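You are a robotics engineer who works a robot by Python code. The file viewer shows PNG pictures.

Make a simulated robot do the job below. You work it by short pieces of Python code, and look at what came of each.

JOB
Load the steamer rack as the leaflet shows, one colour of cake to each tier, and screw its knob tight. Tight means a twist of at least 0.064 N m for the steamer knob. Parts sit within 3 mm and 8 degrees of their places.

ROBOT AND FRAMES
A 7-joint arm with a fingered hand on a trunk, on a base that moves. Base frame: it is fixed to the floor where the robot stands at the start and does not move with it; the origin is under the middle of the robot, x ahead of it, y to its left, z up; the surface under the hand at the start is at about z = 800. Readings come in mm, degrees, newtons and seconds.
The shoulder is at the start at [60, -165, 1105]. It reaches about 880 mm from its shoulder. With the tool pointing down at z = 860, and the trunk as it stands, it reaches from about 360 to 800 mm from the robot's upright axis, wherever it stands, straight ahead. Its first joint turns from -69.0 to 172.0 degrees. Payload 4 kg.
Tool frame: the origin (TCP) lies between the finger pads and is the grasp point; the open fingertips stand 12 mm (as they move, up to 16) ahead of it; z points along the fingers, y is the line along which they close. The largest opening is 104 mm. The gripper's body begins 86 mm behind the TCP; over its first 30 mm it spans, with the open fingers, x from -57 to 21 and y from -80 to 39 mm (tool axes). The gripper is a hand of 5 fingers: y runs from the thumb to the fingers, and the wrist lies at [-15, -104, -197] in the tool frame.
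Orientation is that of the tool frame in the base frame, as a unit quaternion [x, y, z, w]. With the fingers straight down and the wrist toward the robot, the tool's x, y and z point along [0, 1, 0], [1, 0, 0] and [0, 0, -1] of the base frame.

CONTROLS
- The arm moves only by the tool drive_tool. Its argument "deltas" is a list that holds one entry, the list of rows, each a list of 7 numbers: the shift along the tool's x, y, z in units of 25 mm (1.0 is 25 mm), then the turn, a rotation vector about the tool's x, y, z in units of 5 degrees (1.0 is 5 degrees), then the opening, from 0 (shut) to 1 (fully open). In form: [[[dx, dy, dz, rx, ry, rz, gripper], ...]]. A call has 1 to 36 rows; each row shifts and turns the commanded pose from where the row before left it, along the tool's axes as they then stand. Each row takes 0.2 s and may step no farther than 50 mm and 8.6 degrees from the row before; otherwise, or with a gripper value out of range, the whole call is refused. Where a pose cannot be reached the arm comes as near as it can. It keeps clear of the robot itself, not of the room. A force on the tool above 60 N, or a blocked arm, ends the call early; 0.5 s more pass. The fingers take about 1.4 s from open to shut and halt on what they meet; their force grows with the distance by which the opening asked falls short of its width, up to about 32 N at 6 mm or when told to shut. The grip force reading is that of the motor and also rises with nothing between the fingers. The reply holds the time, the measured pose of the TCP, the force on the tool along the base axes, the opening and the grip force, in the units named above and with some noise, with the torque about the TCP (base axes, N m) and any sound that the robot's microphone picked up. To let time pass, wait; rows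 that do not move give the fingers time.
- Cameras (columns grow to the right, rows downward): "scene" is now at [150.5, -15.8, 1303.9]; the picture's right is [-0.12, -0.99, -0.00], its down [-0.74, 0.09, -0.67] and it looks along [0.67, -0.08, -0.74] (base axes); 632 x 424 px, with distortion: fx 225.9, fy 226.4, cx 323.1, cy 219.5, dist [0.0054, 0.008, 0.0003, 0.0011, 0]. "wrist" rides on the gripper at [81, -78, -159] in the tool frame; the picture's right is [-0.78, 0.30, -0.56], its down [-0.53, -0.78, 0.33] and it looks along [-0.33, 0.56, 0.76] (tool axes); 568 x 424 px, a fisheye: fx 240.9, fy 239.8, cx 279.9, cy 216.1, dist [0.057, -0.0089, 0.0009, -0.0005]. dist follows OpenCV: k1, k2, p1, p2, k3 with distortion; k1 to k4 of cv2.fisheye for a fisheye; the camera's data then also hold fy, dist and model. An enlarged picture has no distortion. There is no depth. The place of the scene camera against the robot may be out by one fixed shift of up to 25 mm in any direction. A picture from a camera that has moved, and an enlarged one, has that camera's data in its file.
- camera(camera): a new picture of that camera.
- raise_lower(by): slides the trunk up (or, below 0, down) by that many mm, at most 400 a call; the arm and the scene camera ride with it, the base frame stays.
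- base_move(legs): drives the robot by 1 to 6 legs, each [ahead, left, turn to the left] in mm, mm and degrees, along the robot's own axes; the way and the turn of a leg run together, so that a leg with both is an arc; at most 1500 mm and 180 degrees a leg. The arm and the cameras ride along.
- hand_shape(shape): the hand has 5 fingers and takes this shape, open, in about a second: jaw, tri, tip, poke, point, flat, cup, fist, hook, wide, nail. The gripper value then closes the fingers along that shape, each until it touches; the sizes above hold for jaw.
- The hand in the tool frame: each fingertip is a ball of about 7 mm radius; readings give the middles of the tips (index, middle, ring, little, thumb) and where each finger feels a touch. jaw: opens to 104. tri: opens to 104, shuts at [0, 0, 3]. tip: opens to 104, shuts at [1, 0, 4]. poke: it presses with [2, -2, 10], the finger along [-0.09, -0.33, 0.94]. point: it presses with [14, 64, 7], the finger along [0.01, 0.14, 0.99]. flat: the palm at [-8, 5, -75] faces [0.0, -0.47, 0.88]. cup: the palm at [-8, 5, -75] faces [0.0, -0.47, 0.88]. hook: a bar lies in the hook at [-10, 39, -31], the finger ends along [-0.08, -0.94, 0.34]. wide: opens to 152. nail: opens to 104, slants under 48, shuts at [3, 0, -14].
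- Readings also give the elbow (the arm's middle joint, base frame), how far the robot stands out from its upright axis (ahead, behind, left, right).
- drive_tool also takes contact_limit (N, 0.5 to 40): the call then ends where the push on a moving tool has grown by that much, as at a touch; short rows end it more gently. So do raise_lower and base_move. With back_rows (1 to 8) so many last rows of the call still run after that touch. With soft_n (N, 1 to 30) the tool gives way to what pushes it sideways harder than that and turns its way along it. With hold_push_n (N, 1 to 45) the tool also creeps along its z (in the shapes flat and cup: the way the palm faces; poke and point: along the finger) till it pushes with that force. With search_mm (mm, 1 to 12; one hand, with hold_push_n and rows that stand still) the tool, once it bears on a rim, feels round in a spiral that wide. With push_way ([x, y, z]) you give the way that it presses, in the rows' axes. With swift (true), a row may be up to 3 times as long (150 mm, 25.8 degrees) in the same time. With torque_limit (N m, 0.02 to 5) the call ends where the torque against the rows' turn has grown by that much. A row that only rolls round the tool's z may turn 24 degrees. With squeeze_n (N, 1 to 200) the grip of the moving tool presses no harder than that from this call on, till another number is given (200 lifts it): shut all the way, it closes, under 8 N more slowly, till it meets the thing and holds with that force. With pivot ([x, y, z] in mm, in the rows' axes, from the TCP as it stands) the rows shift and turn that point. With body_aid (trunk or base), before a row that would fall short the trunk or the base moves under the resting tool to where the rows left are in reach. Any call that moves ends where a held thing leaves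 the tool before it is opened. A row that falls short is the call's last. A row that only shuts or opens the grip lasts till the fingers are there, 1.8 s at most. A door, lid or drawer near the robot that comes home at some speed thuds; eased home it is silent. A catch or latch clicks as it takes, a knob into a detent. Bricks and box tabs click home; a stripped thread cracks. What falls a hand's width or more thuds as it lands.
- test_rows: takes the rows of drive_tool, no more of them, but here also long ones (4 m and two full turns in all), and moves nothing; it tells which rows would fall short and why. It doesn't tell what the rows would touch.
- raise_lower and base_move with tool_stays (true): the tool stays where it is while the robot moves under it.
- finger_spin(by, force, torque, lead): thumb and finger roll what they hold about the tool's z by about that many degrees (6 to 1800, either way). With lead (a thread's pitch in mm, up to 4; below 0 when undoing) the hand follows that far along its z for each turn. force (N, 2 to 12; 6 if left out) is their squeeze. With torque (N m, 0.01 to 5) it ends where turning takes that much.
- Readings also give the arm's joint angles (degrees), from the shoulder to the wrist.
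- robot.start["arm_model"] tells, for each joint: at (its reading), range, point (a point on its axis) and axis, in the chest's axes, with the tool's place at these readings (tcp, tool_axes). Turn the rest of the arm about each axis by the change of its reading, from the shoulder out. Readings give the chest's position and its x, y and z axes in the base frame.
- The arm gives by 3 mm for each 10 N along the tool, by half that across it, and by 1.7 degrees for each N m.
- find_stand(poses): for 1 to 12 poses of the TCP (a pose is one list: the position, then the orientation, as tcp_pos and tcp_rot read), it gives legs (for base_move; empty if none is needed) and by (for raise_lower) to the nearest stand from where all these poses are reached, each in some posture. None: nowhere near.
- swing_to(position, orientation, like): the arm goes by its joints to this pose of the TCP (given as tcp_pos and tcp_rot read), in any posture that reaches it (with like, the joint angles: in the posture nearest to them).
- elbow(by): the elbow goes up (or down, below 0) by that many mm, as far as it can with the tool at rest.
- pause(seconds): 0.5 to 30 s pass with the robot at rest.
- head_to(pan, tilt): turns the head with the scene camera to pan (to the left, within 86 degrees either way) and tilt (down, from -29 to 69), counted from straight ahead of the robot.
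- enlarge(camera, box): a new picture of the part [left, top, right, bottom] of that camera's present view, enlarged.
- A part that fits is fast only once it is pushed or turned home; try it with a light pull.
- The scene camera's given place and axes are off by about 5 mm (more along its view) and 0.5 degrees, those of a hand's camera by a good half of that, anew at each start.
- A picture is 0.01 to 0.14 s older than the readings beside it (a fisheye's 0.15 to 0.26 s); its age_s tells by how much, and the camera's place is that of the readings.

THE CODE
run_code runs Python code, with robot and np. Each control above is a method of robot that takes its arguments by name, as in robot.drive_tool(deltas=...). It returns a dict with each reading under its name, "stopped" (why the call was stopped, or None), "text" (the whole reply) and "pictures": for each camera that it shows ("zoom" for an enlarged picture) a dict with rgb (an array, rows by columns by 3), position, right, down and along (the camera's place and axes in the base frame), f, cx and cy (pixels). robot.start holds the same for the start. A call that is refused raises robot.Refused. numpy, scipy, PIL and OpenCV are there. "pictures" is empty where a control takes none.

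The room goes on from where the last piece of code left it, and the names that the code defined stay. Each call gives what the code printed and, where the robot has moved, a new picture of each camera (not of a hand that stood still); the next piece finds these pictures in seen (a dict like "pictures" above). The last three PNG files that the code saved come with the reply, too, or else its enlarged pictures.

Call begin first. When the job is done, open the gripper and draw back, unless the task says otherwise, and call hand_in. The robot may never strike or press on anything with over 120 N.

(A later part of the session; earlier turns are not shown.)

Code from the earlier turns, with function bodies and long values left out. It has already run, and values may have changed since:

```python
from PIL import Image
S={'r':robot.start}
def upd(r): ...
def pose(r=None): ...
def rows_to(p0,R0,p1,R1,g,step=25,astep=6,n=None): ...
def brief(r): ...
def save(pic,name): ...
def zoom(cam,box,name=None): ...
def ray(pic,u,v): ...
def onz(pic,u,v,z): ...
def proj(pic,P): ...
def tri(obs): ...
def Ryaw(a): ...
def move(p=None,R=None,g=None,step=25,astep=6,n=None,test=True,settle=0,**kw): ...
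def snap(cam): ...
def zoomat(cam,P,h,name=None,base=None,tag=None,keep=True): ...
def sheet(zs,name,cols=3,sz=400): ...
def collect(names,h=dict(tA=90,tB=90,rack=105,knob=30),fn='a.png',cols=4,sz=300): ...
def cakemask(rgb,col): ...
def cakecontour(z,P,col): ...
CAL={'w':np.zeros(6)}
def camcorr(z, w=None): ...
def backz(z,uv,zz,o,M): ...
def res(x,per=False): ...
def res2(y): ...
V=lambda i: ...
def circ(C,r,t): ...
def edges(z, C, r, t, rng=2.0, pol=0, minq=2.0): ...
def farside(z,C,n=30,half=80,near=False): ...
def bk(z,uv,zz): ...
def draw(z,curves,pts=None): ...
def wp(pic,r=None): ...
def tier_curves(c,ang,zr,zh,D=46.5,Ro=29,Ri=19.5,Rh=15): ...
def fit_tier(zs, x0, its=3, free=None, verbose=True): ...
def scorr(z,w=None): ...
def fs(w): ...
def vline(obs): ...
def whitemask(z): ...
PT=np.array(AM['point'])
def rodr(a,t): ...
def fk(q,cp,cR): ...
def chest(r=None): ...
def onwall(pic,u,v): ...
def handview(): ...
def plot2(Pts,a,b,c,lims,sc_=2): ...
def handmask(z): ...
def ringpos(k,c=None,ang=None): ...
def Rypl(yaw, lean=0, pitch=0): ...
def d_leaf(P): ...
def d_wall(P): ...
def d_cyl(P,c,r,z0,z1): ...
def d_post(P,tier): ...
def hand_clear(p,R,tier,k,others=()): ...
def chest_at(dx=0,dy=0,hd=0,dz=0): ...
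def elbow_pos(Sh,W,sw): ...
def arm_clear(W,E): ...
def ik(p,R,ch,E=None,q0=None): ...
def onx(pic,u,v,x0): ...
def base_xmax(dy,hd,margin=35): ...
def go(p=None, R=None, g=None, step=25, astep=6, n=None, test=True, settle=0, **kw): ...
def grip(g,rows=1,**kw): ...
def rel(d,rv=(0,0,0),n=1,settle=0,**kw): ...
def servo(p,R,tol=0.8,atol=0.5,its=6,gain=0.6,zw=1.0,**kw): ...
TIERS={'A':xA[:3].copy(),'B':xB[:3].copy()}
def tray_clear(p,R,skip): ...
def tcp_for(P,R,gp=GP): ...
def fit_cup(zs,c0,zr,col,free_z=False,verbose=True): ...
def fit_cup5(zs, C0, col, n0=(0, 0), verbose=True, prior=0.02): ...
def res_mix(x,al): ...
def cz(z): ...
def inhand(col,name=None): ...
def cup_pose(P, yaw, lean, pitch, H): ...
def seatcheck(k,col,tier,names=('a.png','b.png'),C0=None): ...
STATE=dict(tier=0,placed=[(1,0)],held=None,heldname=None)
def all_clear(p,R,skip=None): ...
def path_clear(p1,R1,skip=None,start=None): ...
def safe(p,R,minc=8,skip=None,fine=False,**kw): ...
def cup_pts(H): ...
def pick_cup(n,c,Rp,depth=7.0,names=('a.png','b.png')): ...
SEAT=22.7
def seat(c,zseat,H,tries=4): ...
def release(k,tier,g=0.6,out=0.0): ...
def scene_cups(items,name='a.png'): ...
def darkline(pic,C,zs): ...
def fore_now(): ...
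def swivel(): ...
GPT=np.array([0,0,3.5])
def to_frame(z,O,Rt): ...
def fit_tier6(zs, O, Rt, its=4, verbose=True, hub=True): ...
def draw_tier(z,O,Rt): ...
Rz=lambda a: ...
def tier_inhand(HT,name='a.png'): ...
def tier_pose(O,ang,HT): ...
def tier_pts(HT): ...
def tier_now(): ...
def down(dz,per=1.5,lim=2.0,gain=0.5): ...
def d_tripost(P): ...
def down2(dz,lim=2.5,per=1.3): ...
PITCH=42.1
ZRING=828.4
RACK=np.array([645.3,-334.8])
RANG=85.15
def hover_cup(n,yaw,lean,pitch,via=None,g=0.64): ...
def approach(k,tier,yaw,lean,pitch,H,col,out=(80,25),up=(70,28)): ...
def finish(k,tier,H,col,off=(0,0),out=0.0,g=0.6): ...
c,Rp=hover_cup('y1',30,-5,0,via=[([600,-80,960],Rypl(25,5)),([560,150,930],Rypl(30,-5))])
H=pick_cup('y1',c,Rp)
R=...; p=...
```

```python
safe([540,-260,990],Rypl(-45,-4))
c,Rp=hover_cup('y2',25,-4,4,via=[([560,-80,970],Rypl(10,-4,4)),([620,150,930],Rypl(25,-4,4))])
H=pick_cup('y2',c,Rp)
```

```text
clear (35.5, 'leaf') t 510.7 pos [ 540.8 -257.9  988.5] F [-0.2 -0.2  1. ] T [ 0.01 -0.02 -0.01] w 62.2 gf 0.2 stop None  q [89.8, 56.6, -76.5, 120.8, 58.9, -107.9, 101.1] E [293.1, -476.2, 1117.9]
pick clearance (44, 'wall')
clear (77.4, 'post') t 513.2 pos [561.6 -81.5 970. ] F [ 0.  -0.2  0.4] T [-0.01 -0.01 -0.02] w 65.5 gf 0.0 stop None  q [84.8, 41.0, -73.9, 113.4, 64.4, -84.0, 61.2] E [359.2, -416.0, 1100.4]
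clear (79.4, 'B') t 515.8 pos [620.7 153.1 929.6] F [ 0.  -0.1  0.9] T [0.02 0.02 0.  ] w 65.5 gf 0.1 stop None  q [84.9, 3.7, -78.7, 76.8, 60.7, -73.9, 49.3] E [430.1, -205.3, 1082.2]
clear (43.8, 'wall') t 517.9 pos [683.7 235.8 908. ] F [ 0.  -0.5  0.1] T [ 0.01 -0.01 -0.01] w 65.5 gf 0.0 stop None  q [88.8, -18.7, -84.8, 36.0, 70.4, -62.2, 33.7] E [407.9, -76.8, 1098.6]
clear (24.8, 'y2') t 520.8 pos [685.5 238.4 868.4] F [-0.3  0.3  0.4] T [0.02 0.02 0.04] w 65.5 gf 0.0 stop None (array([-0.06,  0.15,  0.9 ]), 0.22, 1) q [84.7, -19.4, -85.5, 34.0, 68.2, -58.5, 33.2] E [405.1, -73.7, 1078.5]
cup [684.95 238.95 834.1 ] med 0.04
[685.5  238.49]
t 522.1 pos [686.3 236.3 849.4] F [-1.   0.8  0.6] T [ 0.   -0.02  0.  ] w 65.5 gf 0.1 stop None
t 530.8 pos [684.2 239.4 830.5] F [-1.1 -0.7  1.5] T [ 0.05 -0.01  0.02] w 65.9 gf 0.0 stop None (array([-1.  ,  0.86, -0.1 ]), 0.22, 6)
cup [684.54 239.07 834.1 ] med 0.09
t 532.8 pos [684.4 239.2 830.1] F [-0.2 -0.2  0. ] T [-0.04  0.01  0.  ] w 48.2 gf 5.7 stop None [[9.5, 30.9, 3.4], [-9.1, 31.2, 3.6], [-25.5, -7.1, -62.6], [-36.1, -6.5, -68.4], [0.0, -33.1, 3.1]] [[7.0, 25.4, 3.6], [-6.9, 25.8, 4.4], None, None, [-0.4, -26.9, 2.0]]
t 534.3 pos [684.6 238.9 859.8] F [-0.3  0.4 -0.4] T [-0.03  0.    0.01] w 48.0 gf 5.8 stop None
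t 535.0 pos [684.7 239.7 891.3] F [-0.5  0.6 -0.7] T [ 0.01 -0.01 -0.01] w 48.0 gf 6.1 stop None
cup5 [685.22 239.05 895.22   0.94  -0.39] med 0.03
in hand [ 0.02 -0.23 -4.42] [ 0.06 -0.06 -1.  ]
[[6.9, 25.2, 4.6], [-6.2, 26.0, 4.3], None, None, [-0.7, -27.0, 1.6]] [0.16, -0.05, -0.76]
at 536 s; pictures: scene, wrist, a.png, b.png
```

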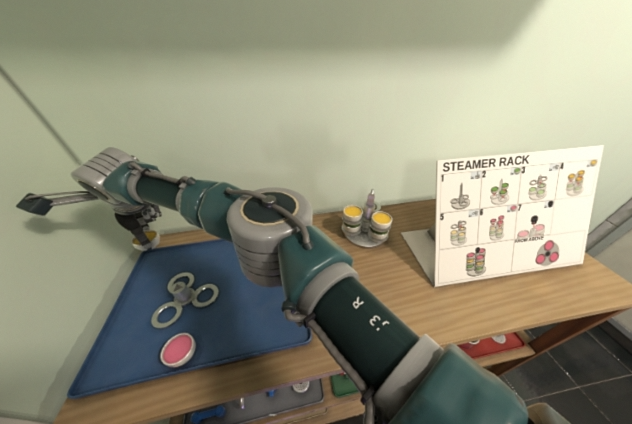

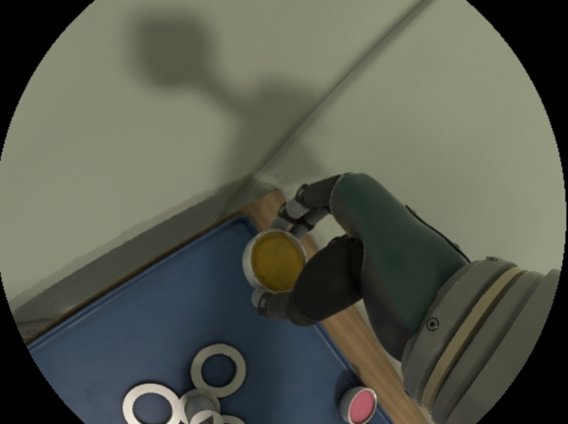

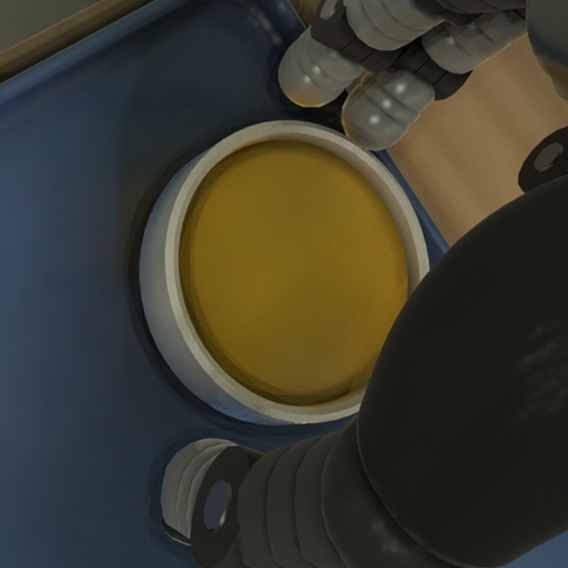

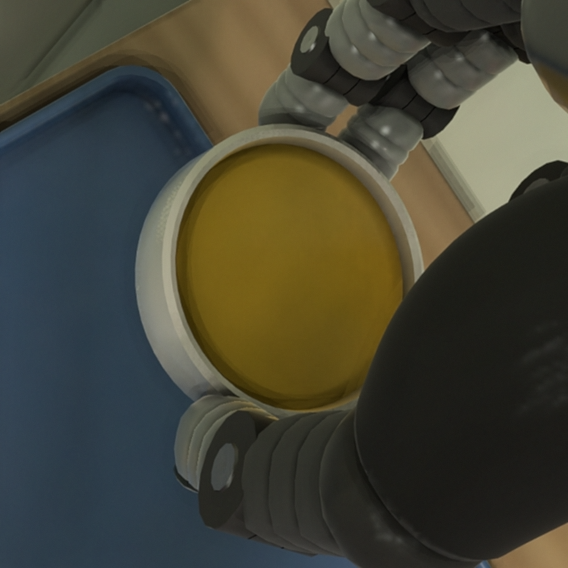

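```python
safe(*cup_pose([630,120,925],35,-4,4,H))
safe(*cup_pose([610,40,925],74,-4,4,H))
r=upd(robot.raise_lower(by=165)); print(brief(r),r['elbow'],r['chest position'])
r=upd(robot.base_move(legs=[[2,-215,0]])); print(brief(r),r['robot x, y, heading'],r['chest position'],r['elbow'])
r=upd(robot.head_to(pan=-12,tilt=48))
c=ringpos(2); rad=(c-RACK)/46
safe(*cup_pose(np.r_[c+rad*1.5,1040],76,-4,4,H),minc=7); print(fore_now(),swivel())
upd(robot.pause(seconds=0.5))
z=zoomat('wrist',np.r_[RACK,890],85,'a.png',keep=False)
for k in (0,1): fit_cup([z],ringpos(k),ZRING+PITCH+SEAT,'y'); print(ringpos(k))
x=fit_tier([cz(z)],np.r_[RACK,RANG,ZRING+PITCH,46,29.1,19.3],free=[0,1])
```

```text
clear (47.5, 'wall') t 538.0 pos [631.5 118.6 918.9] F [-0.4  0.5 -0.6] T [ 0.01 -0.01 -0.02] w 48.0 gf 6.1 stop None  q [88.6, 9.9, -86.2, 78.1, 70.6, -63.8, 37.4] E [431.7, -242.6, 1104.4]
clear (72.5, 'p2') t 539.9 pos [608.5  39.6 921.8] F [-0.1 -0.6 -1.4] T [ 0.02 -0.03  0.  ] w 47.9 gf 5.7 stop None  q [82.9, 20.9, -76.7, 78.6, 95.0, -68.1, -18.7] E [413.7, -306.4, 1074.1]
t 542.7 pos [ 607.6   38.8 1086.3] F [-0.1 -0.3  0. ] T [ 0.01 -0.01 -0.02] w 47.9 gf 5.9 stop None [412.5, -309.1, 1244.1] [35.0, -39.7, 1278.1]
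t 545.1 pos [ 609.7 -177.5 1087.3] F [-0.9  0.  -0.6] T [ 0.06 -0.03  0.02] w 47.9 gf 6.0 stop None [31.6, -255.9, 0.0] [36.0, -257.6, 1277.7] [414.3, -522.8, 1243.0]
clear (12.5, 'wwall') t 548.4 pos [ 682.5 -362.  1036.2] F [-0.8  0.2 -0.4] T [-0.04  0.01  0.  ] w 47.9 gf 5.8 stop None  q [77.2, 31.1, -70.8, 60.2, 101.9, -75.8, -50.6] E [389.5, -579.2, 1217.4]
125.3 106
cup [ 649.63 -288.55  893.2 ] med 0.15
[ 649.19 -288.96]
cup [ 601.96 -354.06  893.2 ] med 0.13
[ 603.66 -354.35]
[ 644.46 -335.52   85.15  870.5    46.     29.1    19.3 ] n 123 med 0.35
at 549 s; pictures: scene, wrist, a.png
```

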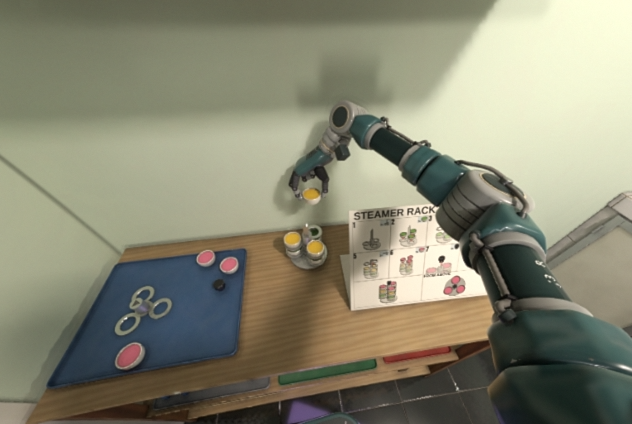

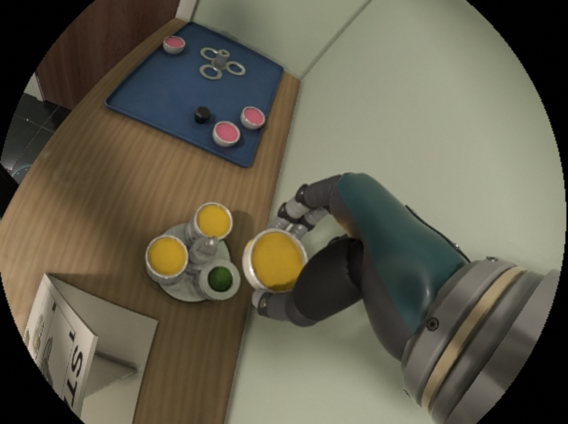

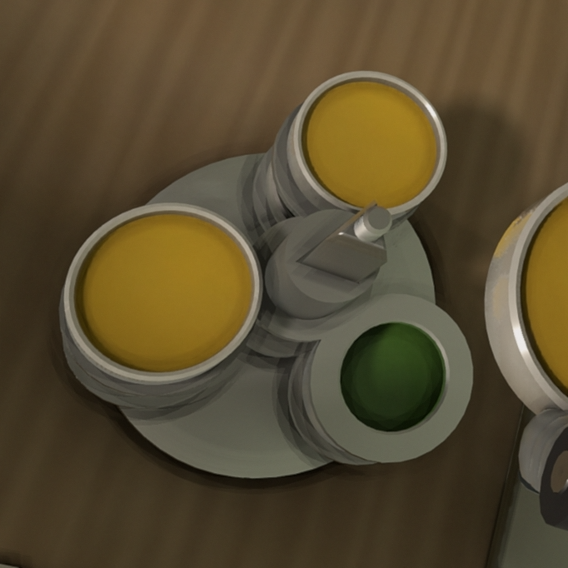

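```python
RACK=np.array([644.9,-335.0]); c=ringpos(2); zs_=ZRING+PITCH+SEAT
r=upd(robot.elbow(by=80)); print(brief(r),r['joint angles'],r['elbow'],swivel(),r['chest position'])
safe(*cup_pose(np.r_[c+rad*1.5,965],76,-4,4,H),minc=6,step=12,contact_limit=4); print(fore_now(),swivel())
r=upd(robot.elbow(by=30)); print(brief(r),r['joint angles'],r['elbow'],swivel(),r['chest position'])
safe(*cup_pose(np.r_[c+rad*1.5,930],76,-4,4,H),minc=4,step=8,contact_limit=3); print(fore_now(),swivel())
assert fore_now()>35
safe(*cup_pose(np.r_[c+rad*0.5,zs_+14],76,-4,4,H),minc=2,fine=True,step=6,contact_limit=3,zw=0.2,its=3,tol=1.0); print(fore_now(),swivel())
p,R=pose(); x,y=seatcheck(2,'y',1,C0=p+R.apply(H[0]),names=('a.png',None))
for k in (0,1): fit_cup([zoomat('wrist',np.r_[RACK,890],85,keep=False)],ringpos(k),zs_,'y'); print(ringpos(k))
zs=zoomat('scene',np.array([620,-440,1060])-CAL['s'][:3],130,'b.png',keep=False)
```

```text
t 550.5 pos [ 682.9 -361.9 1034.9] F [ 1.2 -0.3  0. ] T [-0.01 -0.01  0.02] w 47.6 gf 5.8 stop None [89.3, 31.4, -101.6, 59.1, 126.0, -61.8, -58.0] [395.0, -579.0, 1296.1] 79 [37.9, -259.7, 1303.6]
clear (11.7, 'post') t 554.8 pos [ 683.2 -362.1  962. ] F [-0.1 -0.1 -0.4] T [-0.01  0.01  0.02] w 47.0 gf 5.8 stop None  q [81.7, 29.0, -101.3, 53.7, 125.9, -57.7, -63.8] E [397.4, -566.5, 1254.8]
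83.2 80
t 555.9 pos [ 683.3 -362.2  962. ] F [0.2 0.3 0.4] T [ 0.01 -0.01  0.01] w 46.6 gf 5.8 stop None [88.4, 27.0, -117.1, 53.9, 141.6, -52.9, -69.3] [405.9, -560.4, 1286.0] 65 [37.9, -258.4, 1305.5]
clear (10.0, 'post') t 557.7 pos [ 683.4 -362.   923.6] F [-0.1  0.  -0.6] T [-0.01  0.   -0.05] w 47.1 gf 5.6 stop None  q [80.5, 25.6, -108.8, 48.2, 134.8, -54.1, -70.7] E [402.5, -549.4, 1254.3]
57.0 69
clear (4.8, 'post') t 559.5 pos [ 683.  -361.6  904.6] F [-0.3  1.  -0.2] T [0.05 0.   0.03] w 46.9 gf 6.2 stop None (array([ 0.2 , -0.05,  1.82]), 0.18, 0) q [77.7, 24.1, -107.6, 44.9, 134.6, -54.0, -72.8] E [404.8, -543.8, 1235.2]
40.4 72
[ 643.33 -335.19   85.43  871.06   46.     29.1    19.3 ] n 75 med 0.37
cup5 [ 683.51 -361.63  908.01    1.28   -1.05] med 0.07
cup - ring [ 2.3  -0.34 36.95]
cup [ 648.77 -286.7   893.2 ] med 0.18
[ 648.79 -289.16]
cup [ 600.82 -352.94  893.2 ] med 0.21
[ 603.26 -354.55]
at 559 s; pictures: scene, wrist, a.png, b.png
```

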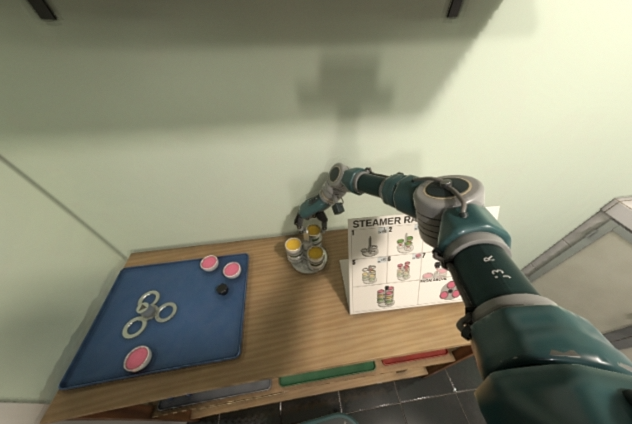

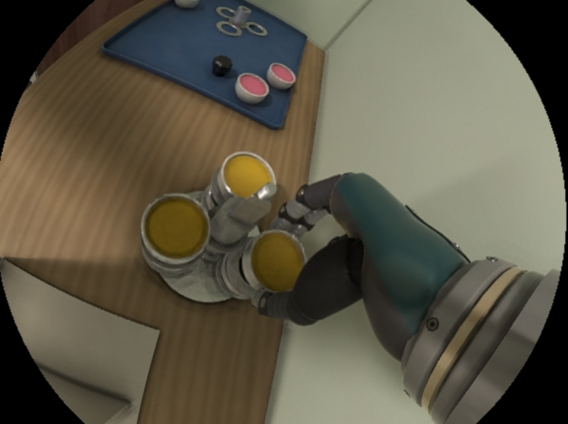

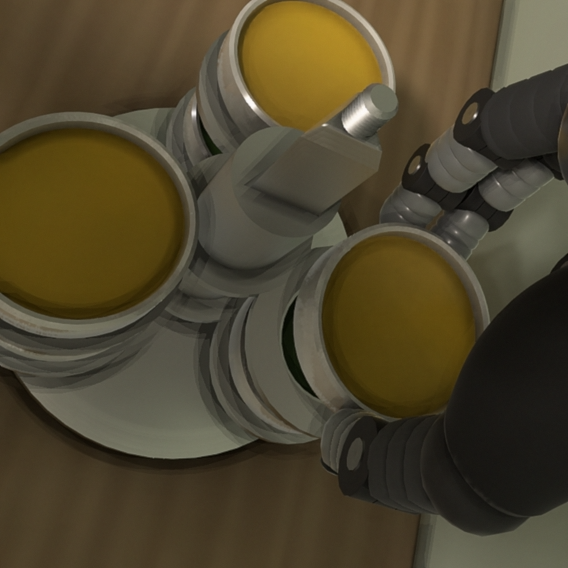

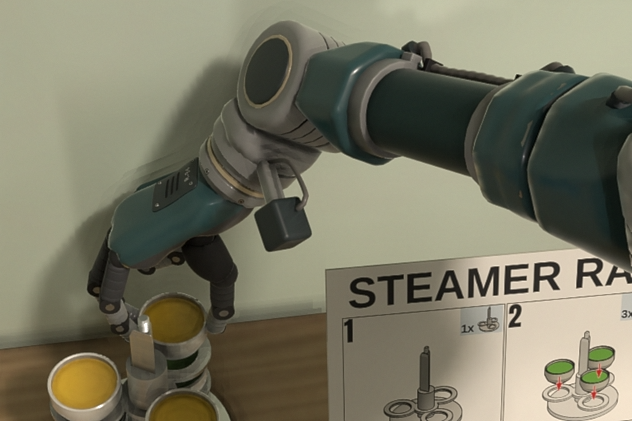

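```python
finish(2,1,H,'y',off=(-1.4,0.7),g=0.59); print(fore_now())
p,R=pose(); safe(p+[0,0,95],R,minc=6,step=15,contact_limit=4)
upd(robot.pause(seconds=0.5))
z=zoomat('wrist',np.r_[RACK,890],85,'c.png',keep=False)
for k in (0,1,2): fit_cup5([z],np.r_[ringpos(k),zs_],'y',prior=0.1); print(ringpos(k))
```

```text
seat 0 rim-target [2.22 1.87 0.72] F [-0.41, -0.32, 0.27] touch
cup5 [ 683.79 -358.38  892.08    0.06   -0.38] med 0.08
t 566.6 pos [ 683.2 -358.6  889.4] F [0.1 0.8 0.2] T [-0.01 -0.02  0.  ] w 61.9 gf 0.1 stop None None
t 568.1 pos [ 684.  -359.4  912.4] F [ 0.2 -0.4 -0.7] T [ 0.    0.02 -0.02] w 61.9 gf 0.1 stop None
cup5 [ 684.05 -358.8   893.73   -0.08    0.61] med 0.08
[ 682.65 -361.29] 893.2
46.4
clear (12.5, 'wwall') t 573.0 pos [ 682.  -357.3 1005. ] F [ 0.4 -0.5  0.7] T [-0.02  0.01  0.03] w 61.9 gf 0.2 stop None  q [88.3, 29.8, -107.0, 57.3, 130.7, -57.6, -61.9] E [397.8, -571.1, 1295.1]
cup5 [ 648.81 -285.75  890.15    0.86   -0.43] med 0.12
[ 648.79 -289.16]
cup5 [ 602.49 -353.4   892.54    0.93    0.16] med 0.08
[ 603.26 -354.55]
cup5 [ 684.11 -358.23  891.17    0.41    0.69] med 0.08
[ 682.65 -361.29]
at 574 s; pictures: scene, wrist, a.png, b.png, c.png
```

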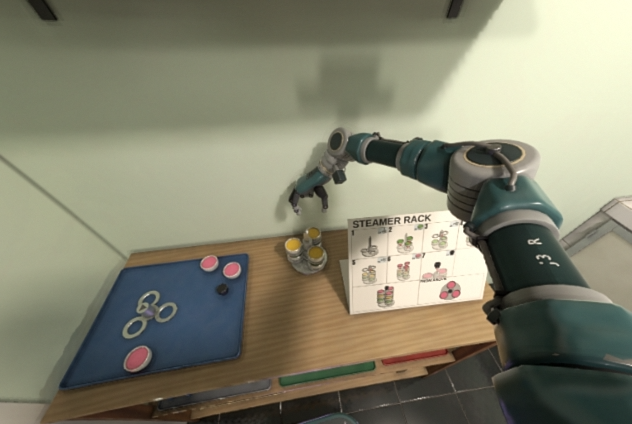

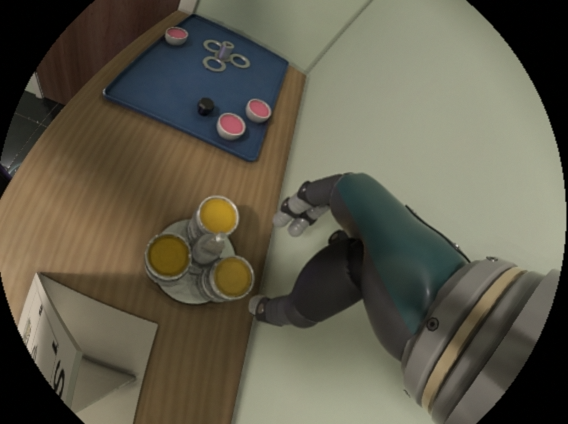

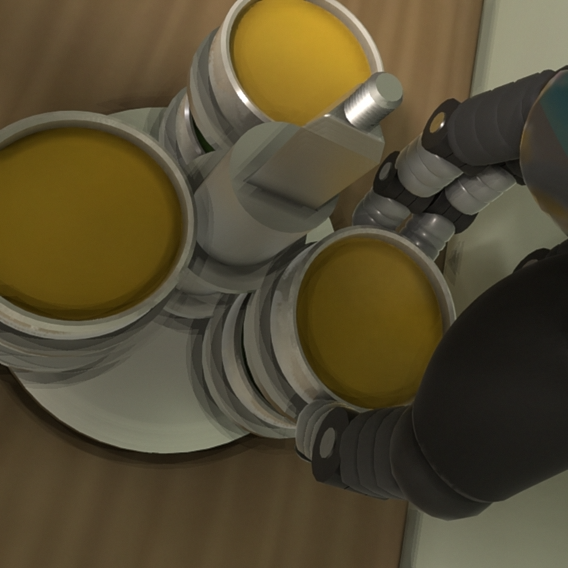

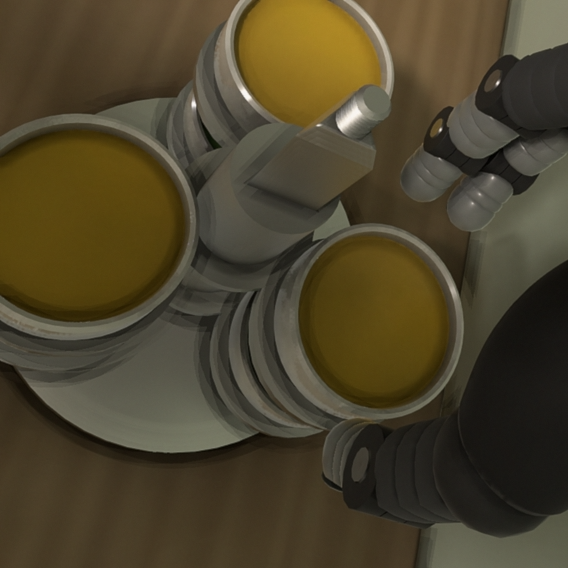

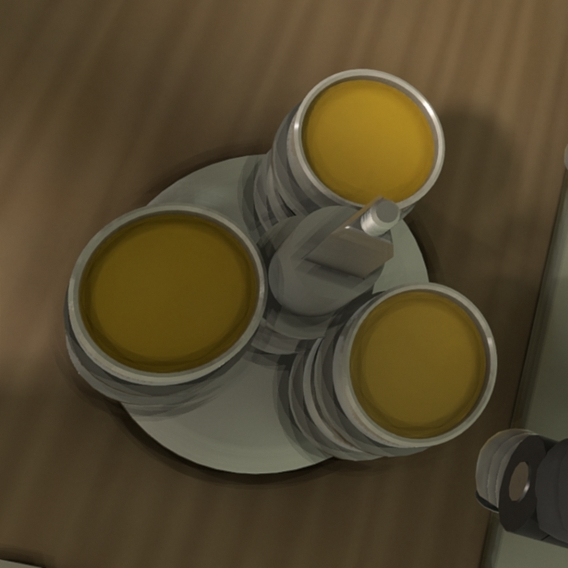

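```python
p,R=pose(); safe(p+[-15,10,45],R,minc=8)
safe([580,-200,1090],Rypl(45))
r=upd(robot.base_move(legs=[[0,220,0]])); print(brief(r),r['robot x, y, heading'],r['chest position'],r['elbow'])
r=upd(robot.raise_lower(by=-150)); print(brief(r),r['chest position'],r['elbow'])
r=upd(robot.head_to(pan=-15,tilt=42))
cB=np.array([553.0,161.0]); Rp=Rypl(39.2)
safe([560,130,930],Rp,g=0.45)
r=upd(robot.raise_lower(by=1105-S['r']['chest position'][2],tool_stays=True)); print(brief(r),r['chest position'],r['elbow'])
safe(tcp_for(np.r_[cB,875],Rp,GPT),Rp,fine=True,tol=1.2,its=3)
z=zoomat('wrist',np.r_[cB,815],85,'a.png',keep=False); x=fit_tier([cz(z)],np.r_[cB,19.4,808.5,46,29.1,19.3],free=[0,1,2])
```

```text
clear (17.0, 'wwall') t 574.5 pos [ 667.5 -348.2 1052.4] F [-0.3  0.   0.1] T [-0.02 -0.01 -0.03] w 61.9 gf 0.0 stop None  q [93.2, 32.7, -106.4, 65.2, 128.4, -58.4, -55.1] E [389.1, -587.2, 1320.7]
clear (35.4, 'wall') t 576.7 pos [ 579.5 -202.  1088.9] F [ 0.  -0.6  0. ] T [ 0.02 -0.01 -0.01] w 61.9 gf 0.1 stop None  q [115.3, 24.1, -124.6, 103.2, 83.0, -31.1, 41.0] E [384.4, -543.7, 1427.2]
t 579.1 pos [ 578.7   20.4 1089.7] F [-0.2  0.5  0.1] T [-0.01  0.05  0.  ] w 61.9 gf 0.1 stop None [31.2, -32.6, -0.1] [35.9, -35.2, 1300.9] [381.0, -319.5, 1425.6]
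t 581.5 pos [579.9  19.5 941. ] F [ 0.3 -0.8 -0.4] T [ 0.    0.01 -0.02] w 61.9 gf 0.0 stop None [36.3, -34.8, 1155.2] [385.4, -322.6, 1278.0]
clear (77.9, 'B') t 584.6 pos [561.3 130.  928.8] F [-0.2  0.2 -0.7] T [0.01 0.   0.  ] w 46.8 gf 0.1 stop None  q [107.5, 9.6, -114.6, 96.9, 70.8, -43.5, 61.8] E [417.6, -237.3, 1245.6]
t 586.0 pos [561.9 129.1 929.2] F [-0.4  0.6  0.7] T [ 0.01 -0.02  0.  ] w 46.3 gf 0.0 stop None [35.5, -34.5, 1105.4] [409.3, -246.8, 1223.8]
clear (29.2, 'B') t 590.3 pos [553.1 162.3 878.1] F [ 0.8 -0.6  0.7] T [ 0.03 -0.01  0.02] w 46.2 gf 0.1 stop None (array([ 0.1,  1.3, -0.4]), 0.16, 3) q [105.9, 4.9, -113.2, 94.1, 69.4, -45.4, 64.2] E [423.6, -208.8, 1194.2]
[552.41 161.39  19.42 808.5   46.    29.1   19.3 ] n 138 med 0.12
at 590 s; pictures: scene, wrist, a.png
```

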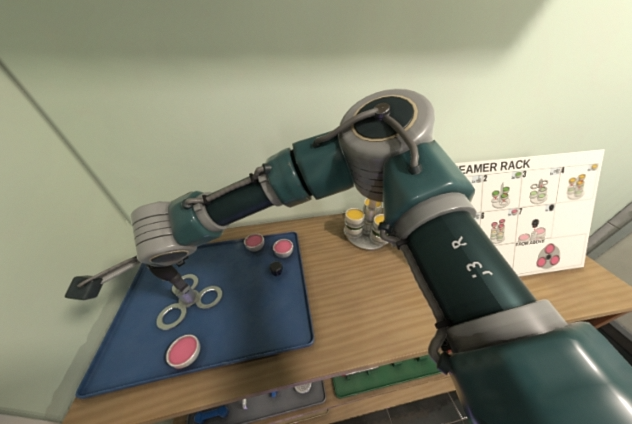

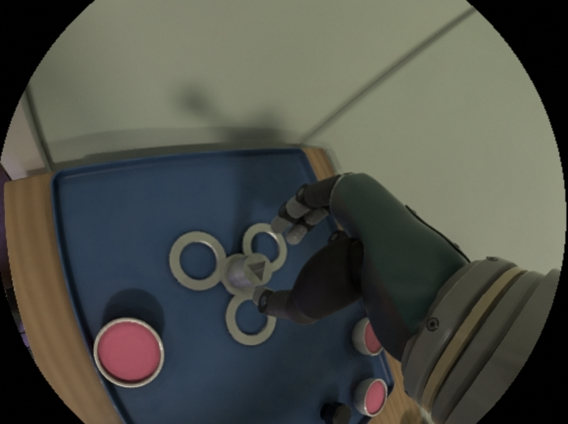

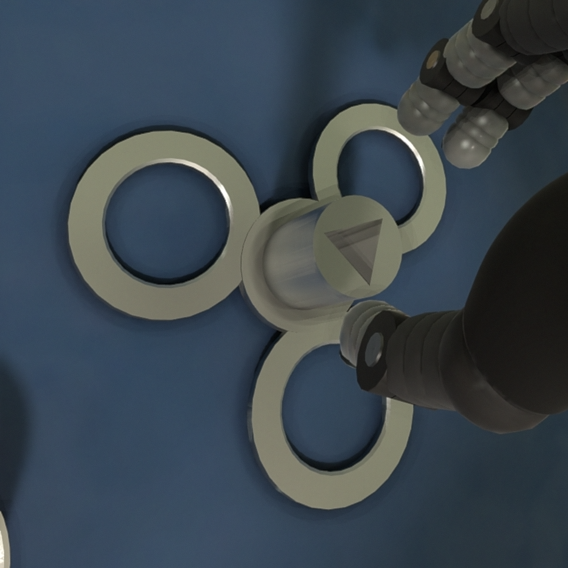

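```python
cB=np.array([552.5,161.2])
r=servo(tcp_for(np.r_[cB,847.7-9],Rp,GPT),Rp,step=5,contact_limit=3); print(brief(r),r['err'])
assert not r['stopped']
r=grip(0,3,squeeze_n=10); print(brief(r),r['fingertips'],r.get('touch'))
z=zoomat('wrist',np.r_[cB,815],85,'b.png',keep=False)
O,Rt=fit_tier6([z],np.r_[cB,808.5],Rz(139.4)); p,R=pose(); HT=(R.inv().apply(O-p),R.inv()*Rt); print(HT[0])
r=rel([0,0,24],n=6); print(brief(r))
r=rel([0,0,50],n=4); print(brief(r))
del TIERS['B']
HT=tier_inhand(HT); STATE['held']=tier_pts(HT)
```

```text
t 599.3 pos [551.7 162.2 840.8] F [-0.3  0.1  0. ] T [-0.02 -0.02  0.03] w 46.2 gf 0.0 stop None (array([-0.8,  1. , -1.4]), 0.02, 6)
t 601.4 pos [551.9 161.8 841.2] F [0.2 0.8 1. ] T [-0.01 -0.04 -0.01] w 23.0 gf 7.3 stop None [[9.5, 18.3, 4.0], [-8.2, 17.9, 3.9], [-25.1, -6.8, -62.3], [-36.7, -7.1, -68.3], [1.1, -20.1, 3.5]] [[6.2, 12.9, 3.8], [-6.2, 14.5, 3.8], None, None, [0.6, -14.9, 3.1]]
tier [552.91 162.13 807.96] tilt [-0.51  0.21] ang 138.57 n 211 med 0.18
[-0.38  0.99 33.24]
t 603.0 pos [552.1 161.3 865.5] F [-0.1  0.4 -2.8] T [ 0.02 -0.03  0.  ] w 22.8 gf 9.8 stop None
t 604.2 pos [551.7 161.6 916.2] F [ 0.5  0.7 -1.3] T [0.   0.   0.02] w 22.8 gf 9.9 stop None
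tier [552.46 162.05 882.27] tilt [0.3  0.15] ang 137.32 n 209 med 0.22
in hand [-0.43  0.77 33.53] [ -0.08   0.32 -57.3 ] [0.03, 0.21, -1.4] [[5.8, 12.5, 4.4], [-6.4, 13.5, 3.4], None, None, [1.1, -15.6, 2.8]]
at 605 s; pictures: scene, wrist, b.png, a.png
```

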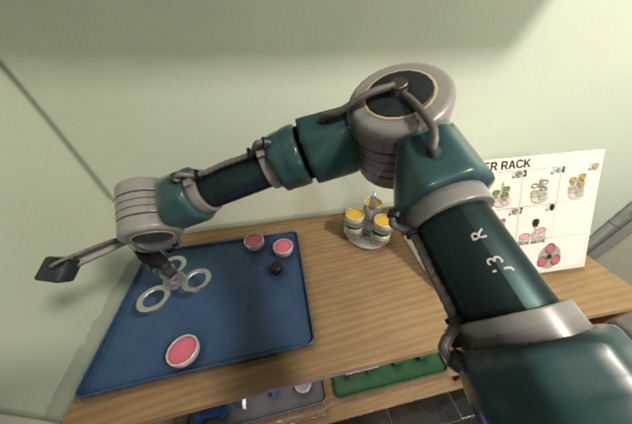

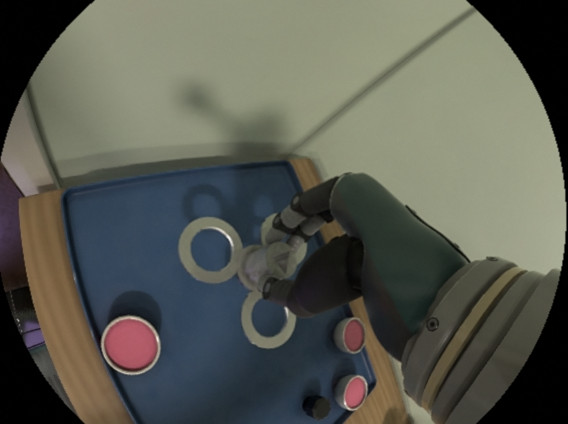

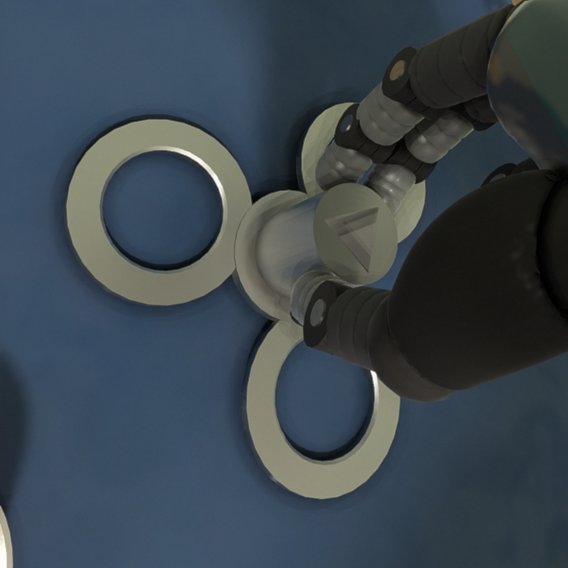

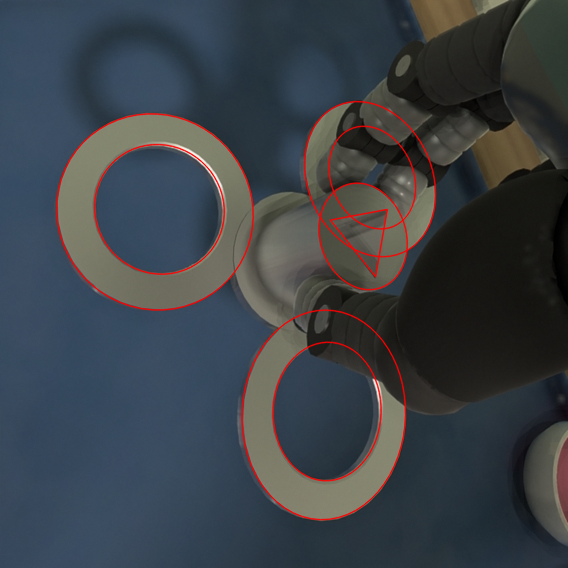

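```python
RACK=np.array([645.5,-334.6]); RANG=85.3
safe(*tier_pose([560,20,960],120,HT))
safe(*tier_pose([570,-180,1015],RANG,HT))
safe(*tier_pose(np.r_[RACK,1018],RANG,HT),fine=True,its=2,tol=1.2)
HT=tier_inhand(HT)
zt=zoomat('wrist',np.r_[RACK,950],30,'b.png',keep=False)
zs=zoomat('scene',np.r_[RACK,970]-CAL['s'][:3],100,'c.png',keep=False)
p,R=pose(); O=p+R.apply(HT[0]); Os,Rs=fit_tier6([zs],O,R*HT[1],hub=False)
print(proj(cz(zt),[np.r_[RACK,960.1]]),proj(cz(zs),[np.r_[RACK,960.1]]))
```

```text
clear (67.9, 'p1') t 607.3 pos [559.3  20.5 988.5] F [ 0.5 -0.4 -1.7] T [ 0.05  0.   -0.02] w 22.9 gf 9.9 stop None  q [121.3, 25.5, -112.1, 109.3, 79.1, -55.8, 68.1] E [364.7, -328.1, 1263.5]
clear (112.9, 'post') t 609.5 pos [ 568.8 -178.6 1050.1] F [-0.7  0.  -1.6] T [-0.02  0.01 -0.02] w 22.9 gf 10.1 stop None  q [133.9, 45.7, -118.1, 113.6, 82.0, -74.4, 78.7] E [277.6, -428.2, 1270.5]
clear (50.3, 'wall') t 613.5 pos [ 644.8 -334.6 1052.5] F [ 0.9 -0.6 -2.3] T [ 0.   -0.04 -0.03] w 22.9 gf 9.6 stop None (array([ 0.13, -0.67,  0.98]), 0.25, 1) q [130.7, 56.1, -121.4, 93.1, 84.0, -66.7, 49.2] E [250.5, -471.6, 1227.1]
tier [ 644.94 -334.31 1019.72] tilt [-0.13 -0.31] ang 83.96 n 201 med 0.20
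in hand [ 0.33 -0.08 32.78] [ -0.41   0.03 -57.3 ] [0.21, 0.07, -1.74] [[5.7, 13.3, 4.3], [-7.5, 13.8, 4.0], None, None, [-0.4, -14.7, 3.9]]
tier [ 644.72 -333.98 1019.64] tilt [ 0.45 -0.56] ang 85.15 n 171 med 0.19
[[328.15 276.54]] [[300.39 246.12]]
at 615 s; pictures: scene, wrist, a.png, b.png, c.png
```

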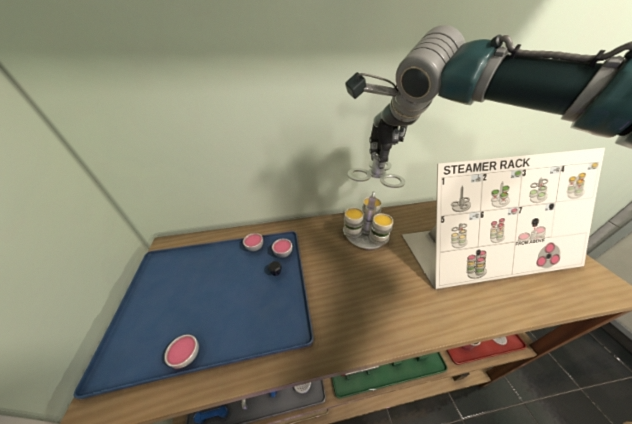

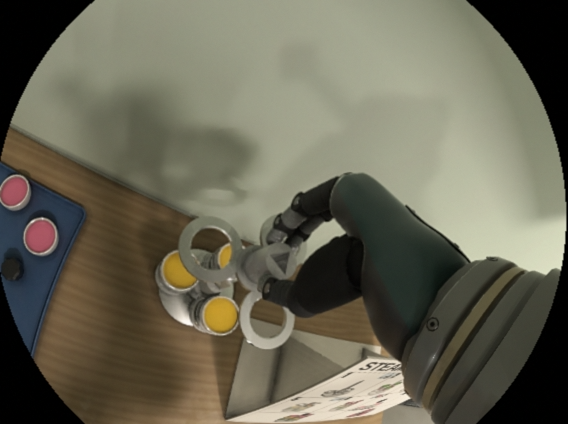

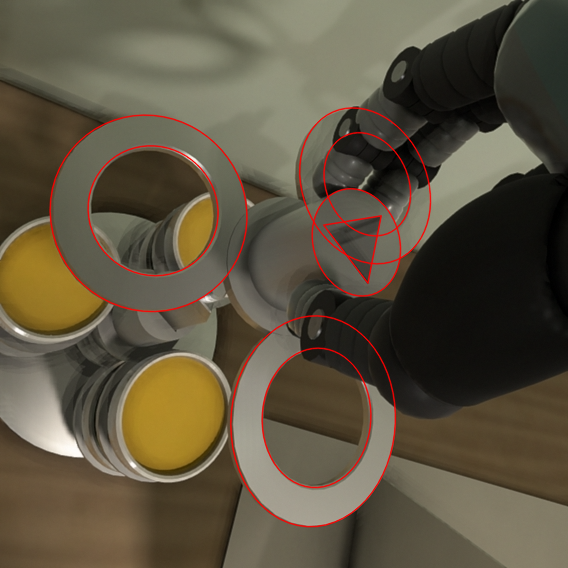

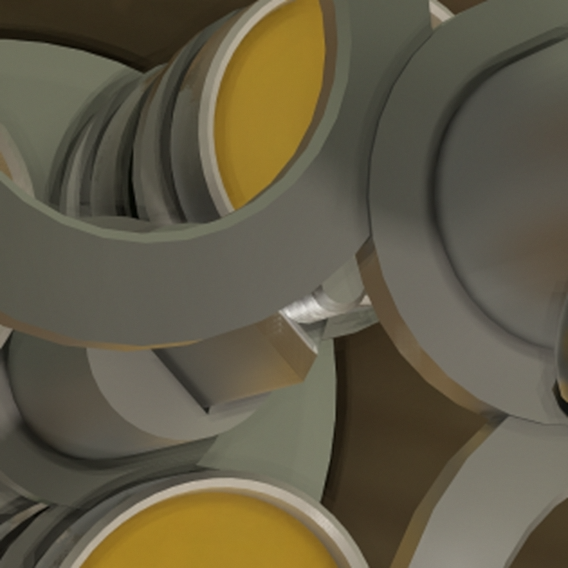

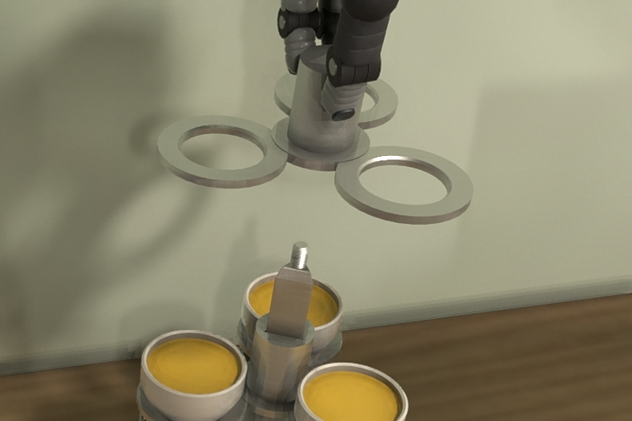

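```python
a=onz(cz(zt),341,281,960.1); b=onz(cz(zs),300.5,245.5,960.1); sh=onz(cz(zt),317,353,949.2); print(a,b,sh-[-6.8,-3.8,0])
RACK=np.array([645.6,-335.3]); HT=(HT[0]*0.6+np.array([-0.43,0.77,33.53])*0.4,HT[1]); RANG=85.0
r=servo(*tier_pose(np.r_[RACK,972],RANG,HT),step=8,contact_limit=3,zw=0.2,tol=0.7); print(brief(r),tier_now())
assert not r['stopped']
for dz in (11,6,6,6,8):
    st=down(dz,per=1.2)
    if st: break
zs=zoomat('scene',np.r_[RACK,940]-CAL['s'][:3],80,'c.png',keep=False)
```

```text
[ 645.36 -336.38  960.1 ] [ 646.05 -334.93  960.1 ] [ 645.22 -335.69  949.2 ]
t 618.3 pos [ 645.5 -334.6 1004.2] F [-0.4  0.7 -1.8] T [ 0.   -0.02  0.01] w 22.2 gf 10.1 stop None [  0.04   0.4  971.12  -0.05   0.16   0.06]
tier [ -0.61   0.24 959.02  -0.05   0.07  -0.01] F [0.04, 0.12, -1.67] 
tier [  1.39  -0.46 954.82  -0.05   0.07  -0.01] F [-0.27, -0.04, -1.68] 
tier [  1.09  -0.36 947.62  -0.05   0.07  -0.01] F [0.02, 0.29, -1.56] 
tier [  0.69  -0.16 941.72  -0.05   0.07  -0.01] F [0.14, 0.4, -1.58] 
tier [ -0.21   0.04 934.82  -0.05   0.07  -0.01] F [-0.72, 0.43, -1.37]
at 631 s; pictures: scene, wrist, c.png
```

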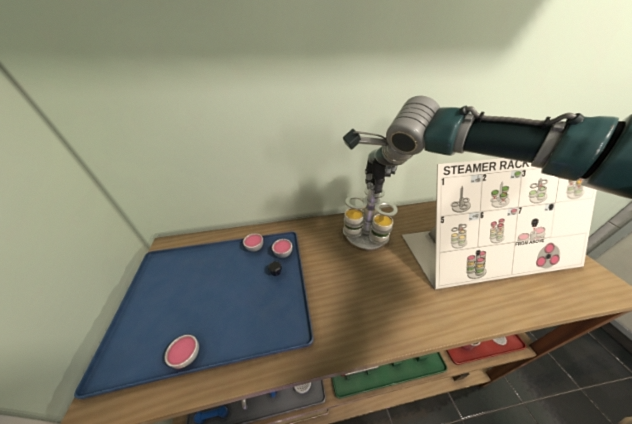

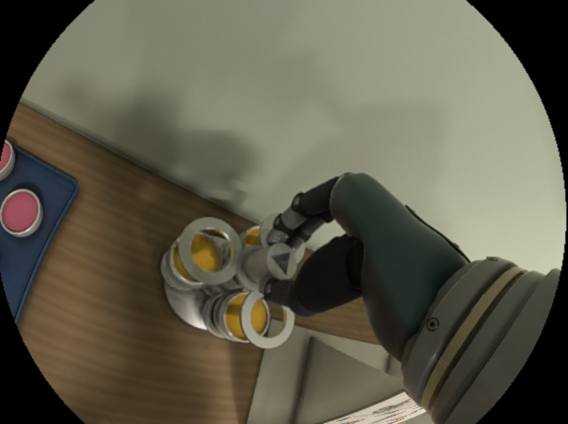

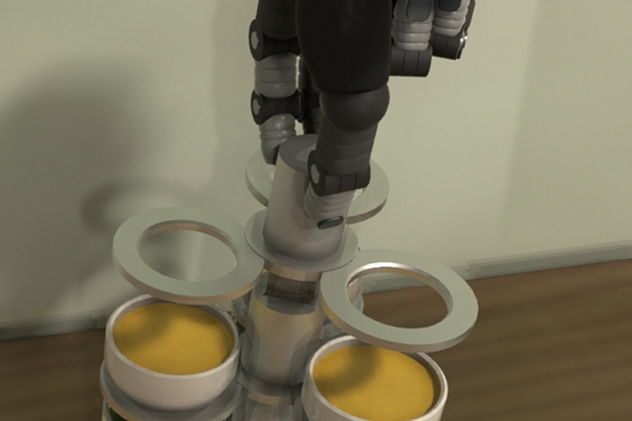

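```python
for i in range(8):
    zl_=tier_now()[2]-912
    st=down2(min(7,max(zl_,2.0)))
    if (S['r']['mean force'][2]>-0.5 and tier_now()[2]<916) or tier_now()[2]<910: break
assert 908<tier_now()[2]<915
r=grip(0.45,2); print(brief(r),r.get('touch'))
STATE['held']=None; STATE['tier']=2
r=rel([0,0,40],n=6,contact_limit=3); print(brief(r))
assert not r['stopped']
safe([625,-350,1040],Rypl(-30)); upd(robot.pause(seconds=0.5))
z=zoomat('wrist',np.r_[RACK,920],85,keep=False)
O,Rt=fit_tier6([z],np.r_[RACK,912.6],Rz(RANG)); Image.fromarray(draw_tier(z,O,Rt)).save('a.png')
zs=zoomat('scene',np.r_[RACK,910]-CAL['s'][:3],80,'c.png',keep=False)
O2,Rt2=fit_tier6([zs],O,Rt)
zt=zoomat('wrist',np.r_[RACK,955],25,'b.png',keep=False)
```

```text
tier [ -0.11  -1.56 928.22  -0.05   0.07  -0.01] F [0.11, 0.5, -1.48] 
tier [ -0.21  -0.66 920.22   0.02   0.07  -0.01] F [1.22, 0.72, -1.08] 
tier [  0.48  -0.85 914.72  -0.05   0.09   0.15] F [-0.66, 0.23, 0.69] 
t 640.7 pos [ 645.9 -335.9  947.5] F [0.3 0.9 0.3] T [-0.01  0.01 -0.01] w 45.4 gf 0.1 stop None None
t 642.9 pos [ 646.9 -335.7  985.8] F [0.2 0.4 0.5] T [ 0.01 -0.03 -0.05] w 45.4 gf 0.0 stop None
clear (38.9, 'post') t 644.1 pos [ 623.6 -350.8 1038.9] F [-0.6 -0.1  1.3] T [0.01 0.01 0.03] w 45.4 gf 0.1 stop None  q [128.7, 58.1, -118.8, 98.6, 75.3, -77.3, 68.8] E [253.0, -479.4, 1218.2]
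tier [ 647.04 -336.67  911.41] tilt [-0.09  0.36] ang 84.20 n 260 med 0.17
tier [ 645.72 -335.21  912.69] tilt [-0.04  0.03] ang 84.47 n 183 med 0.19
at 645 s; pictures: scene, wrist, a.png, c.png, b.png
```

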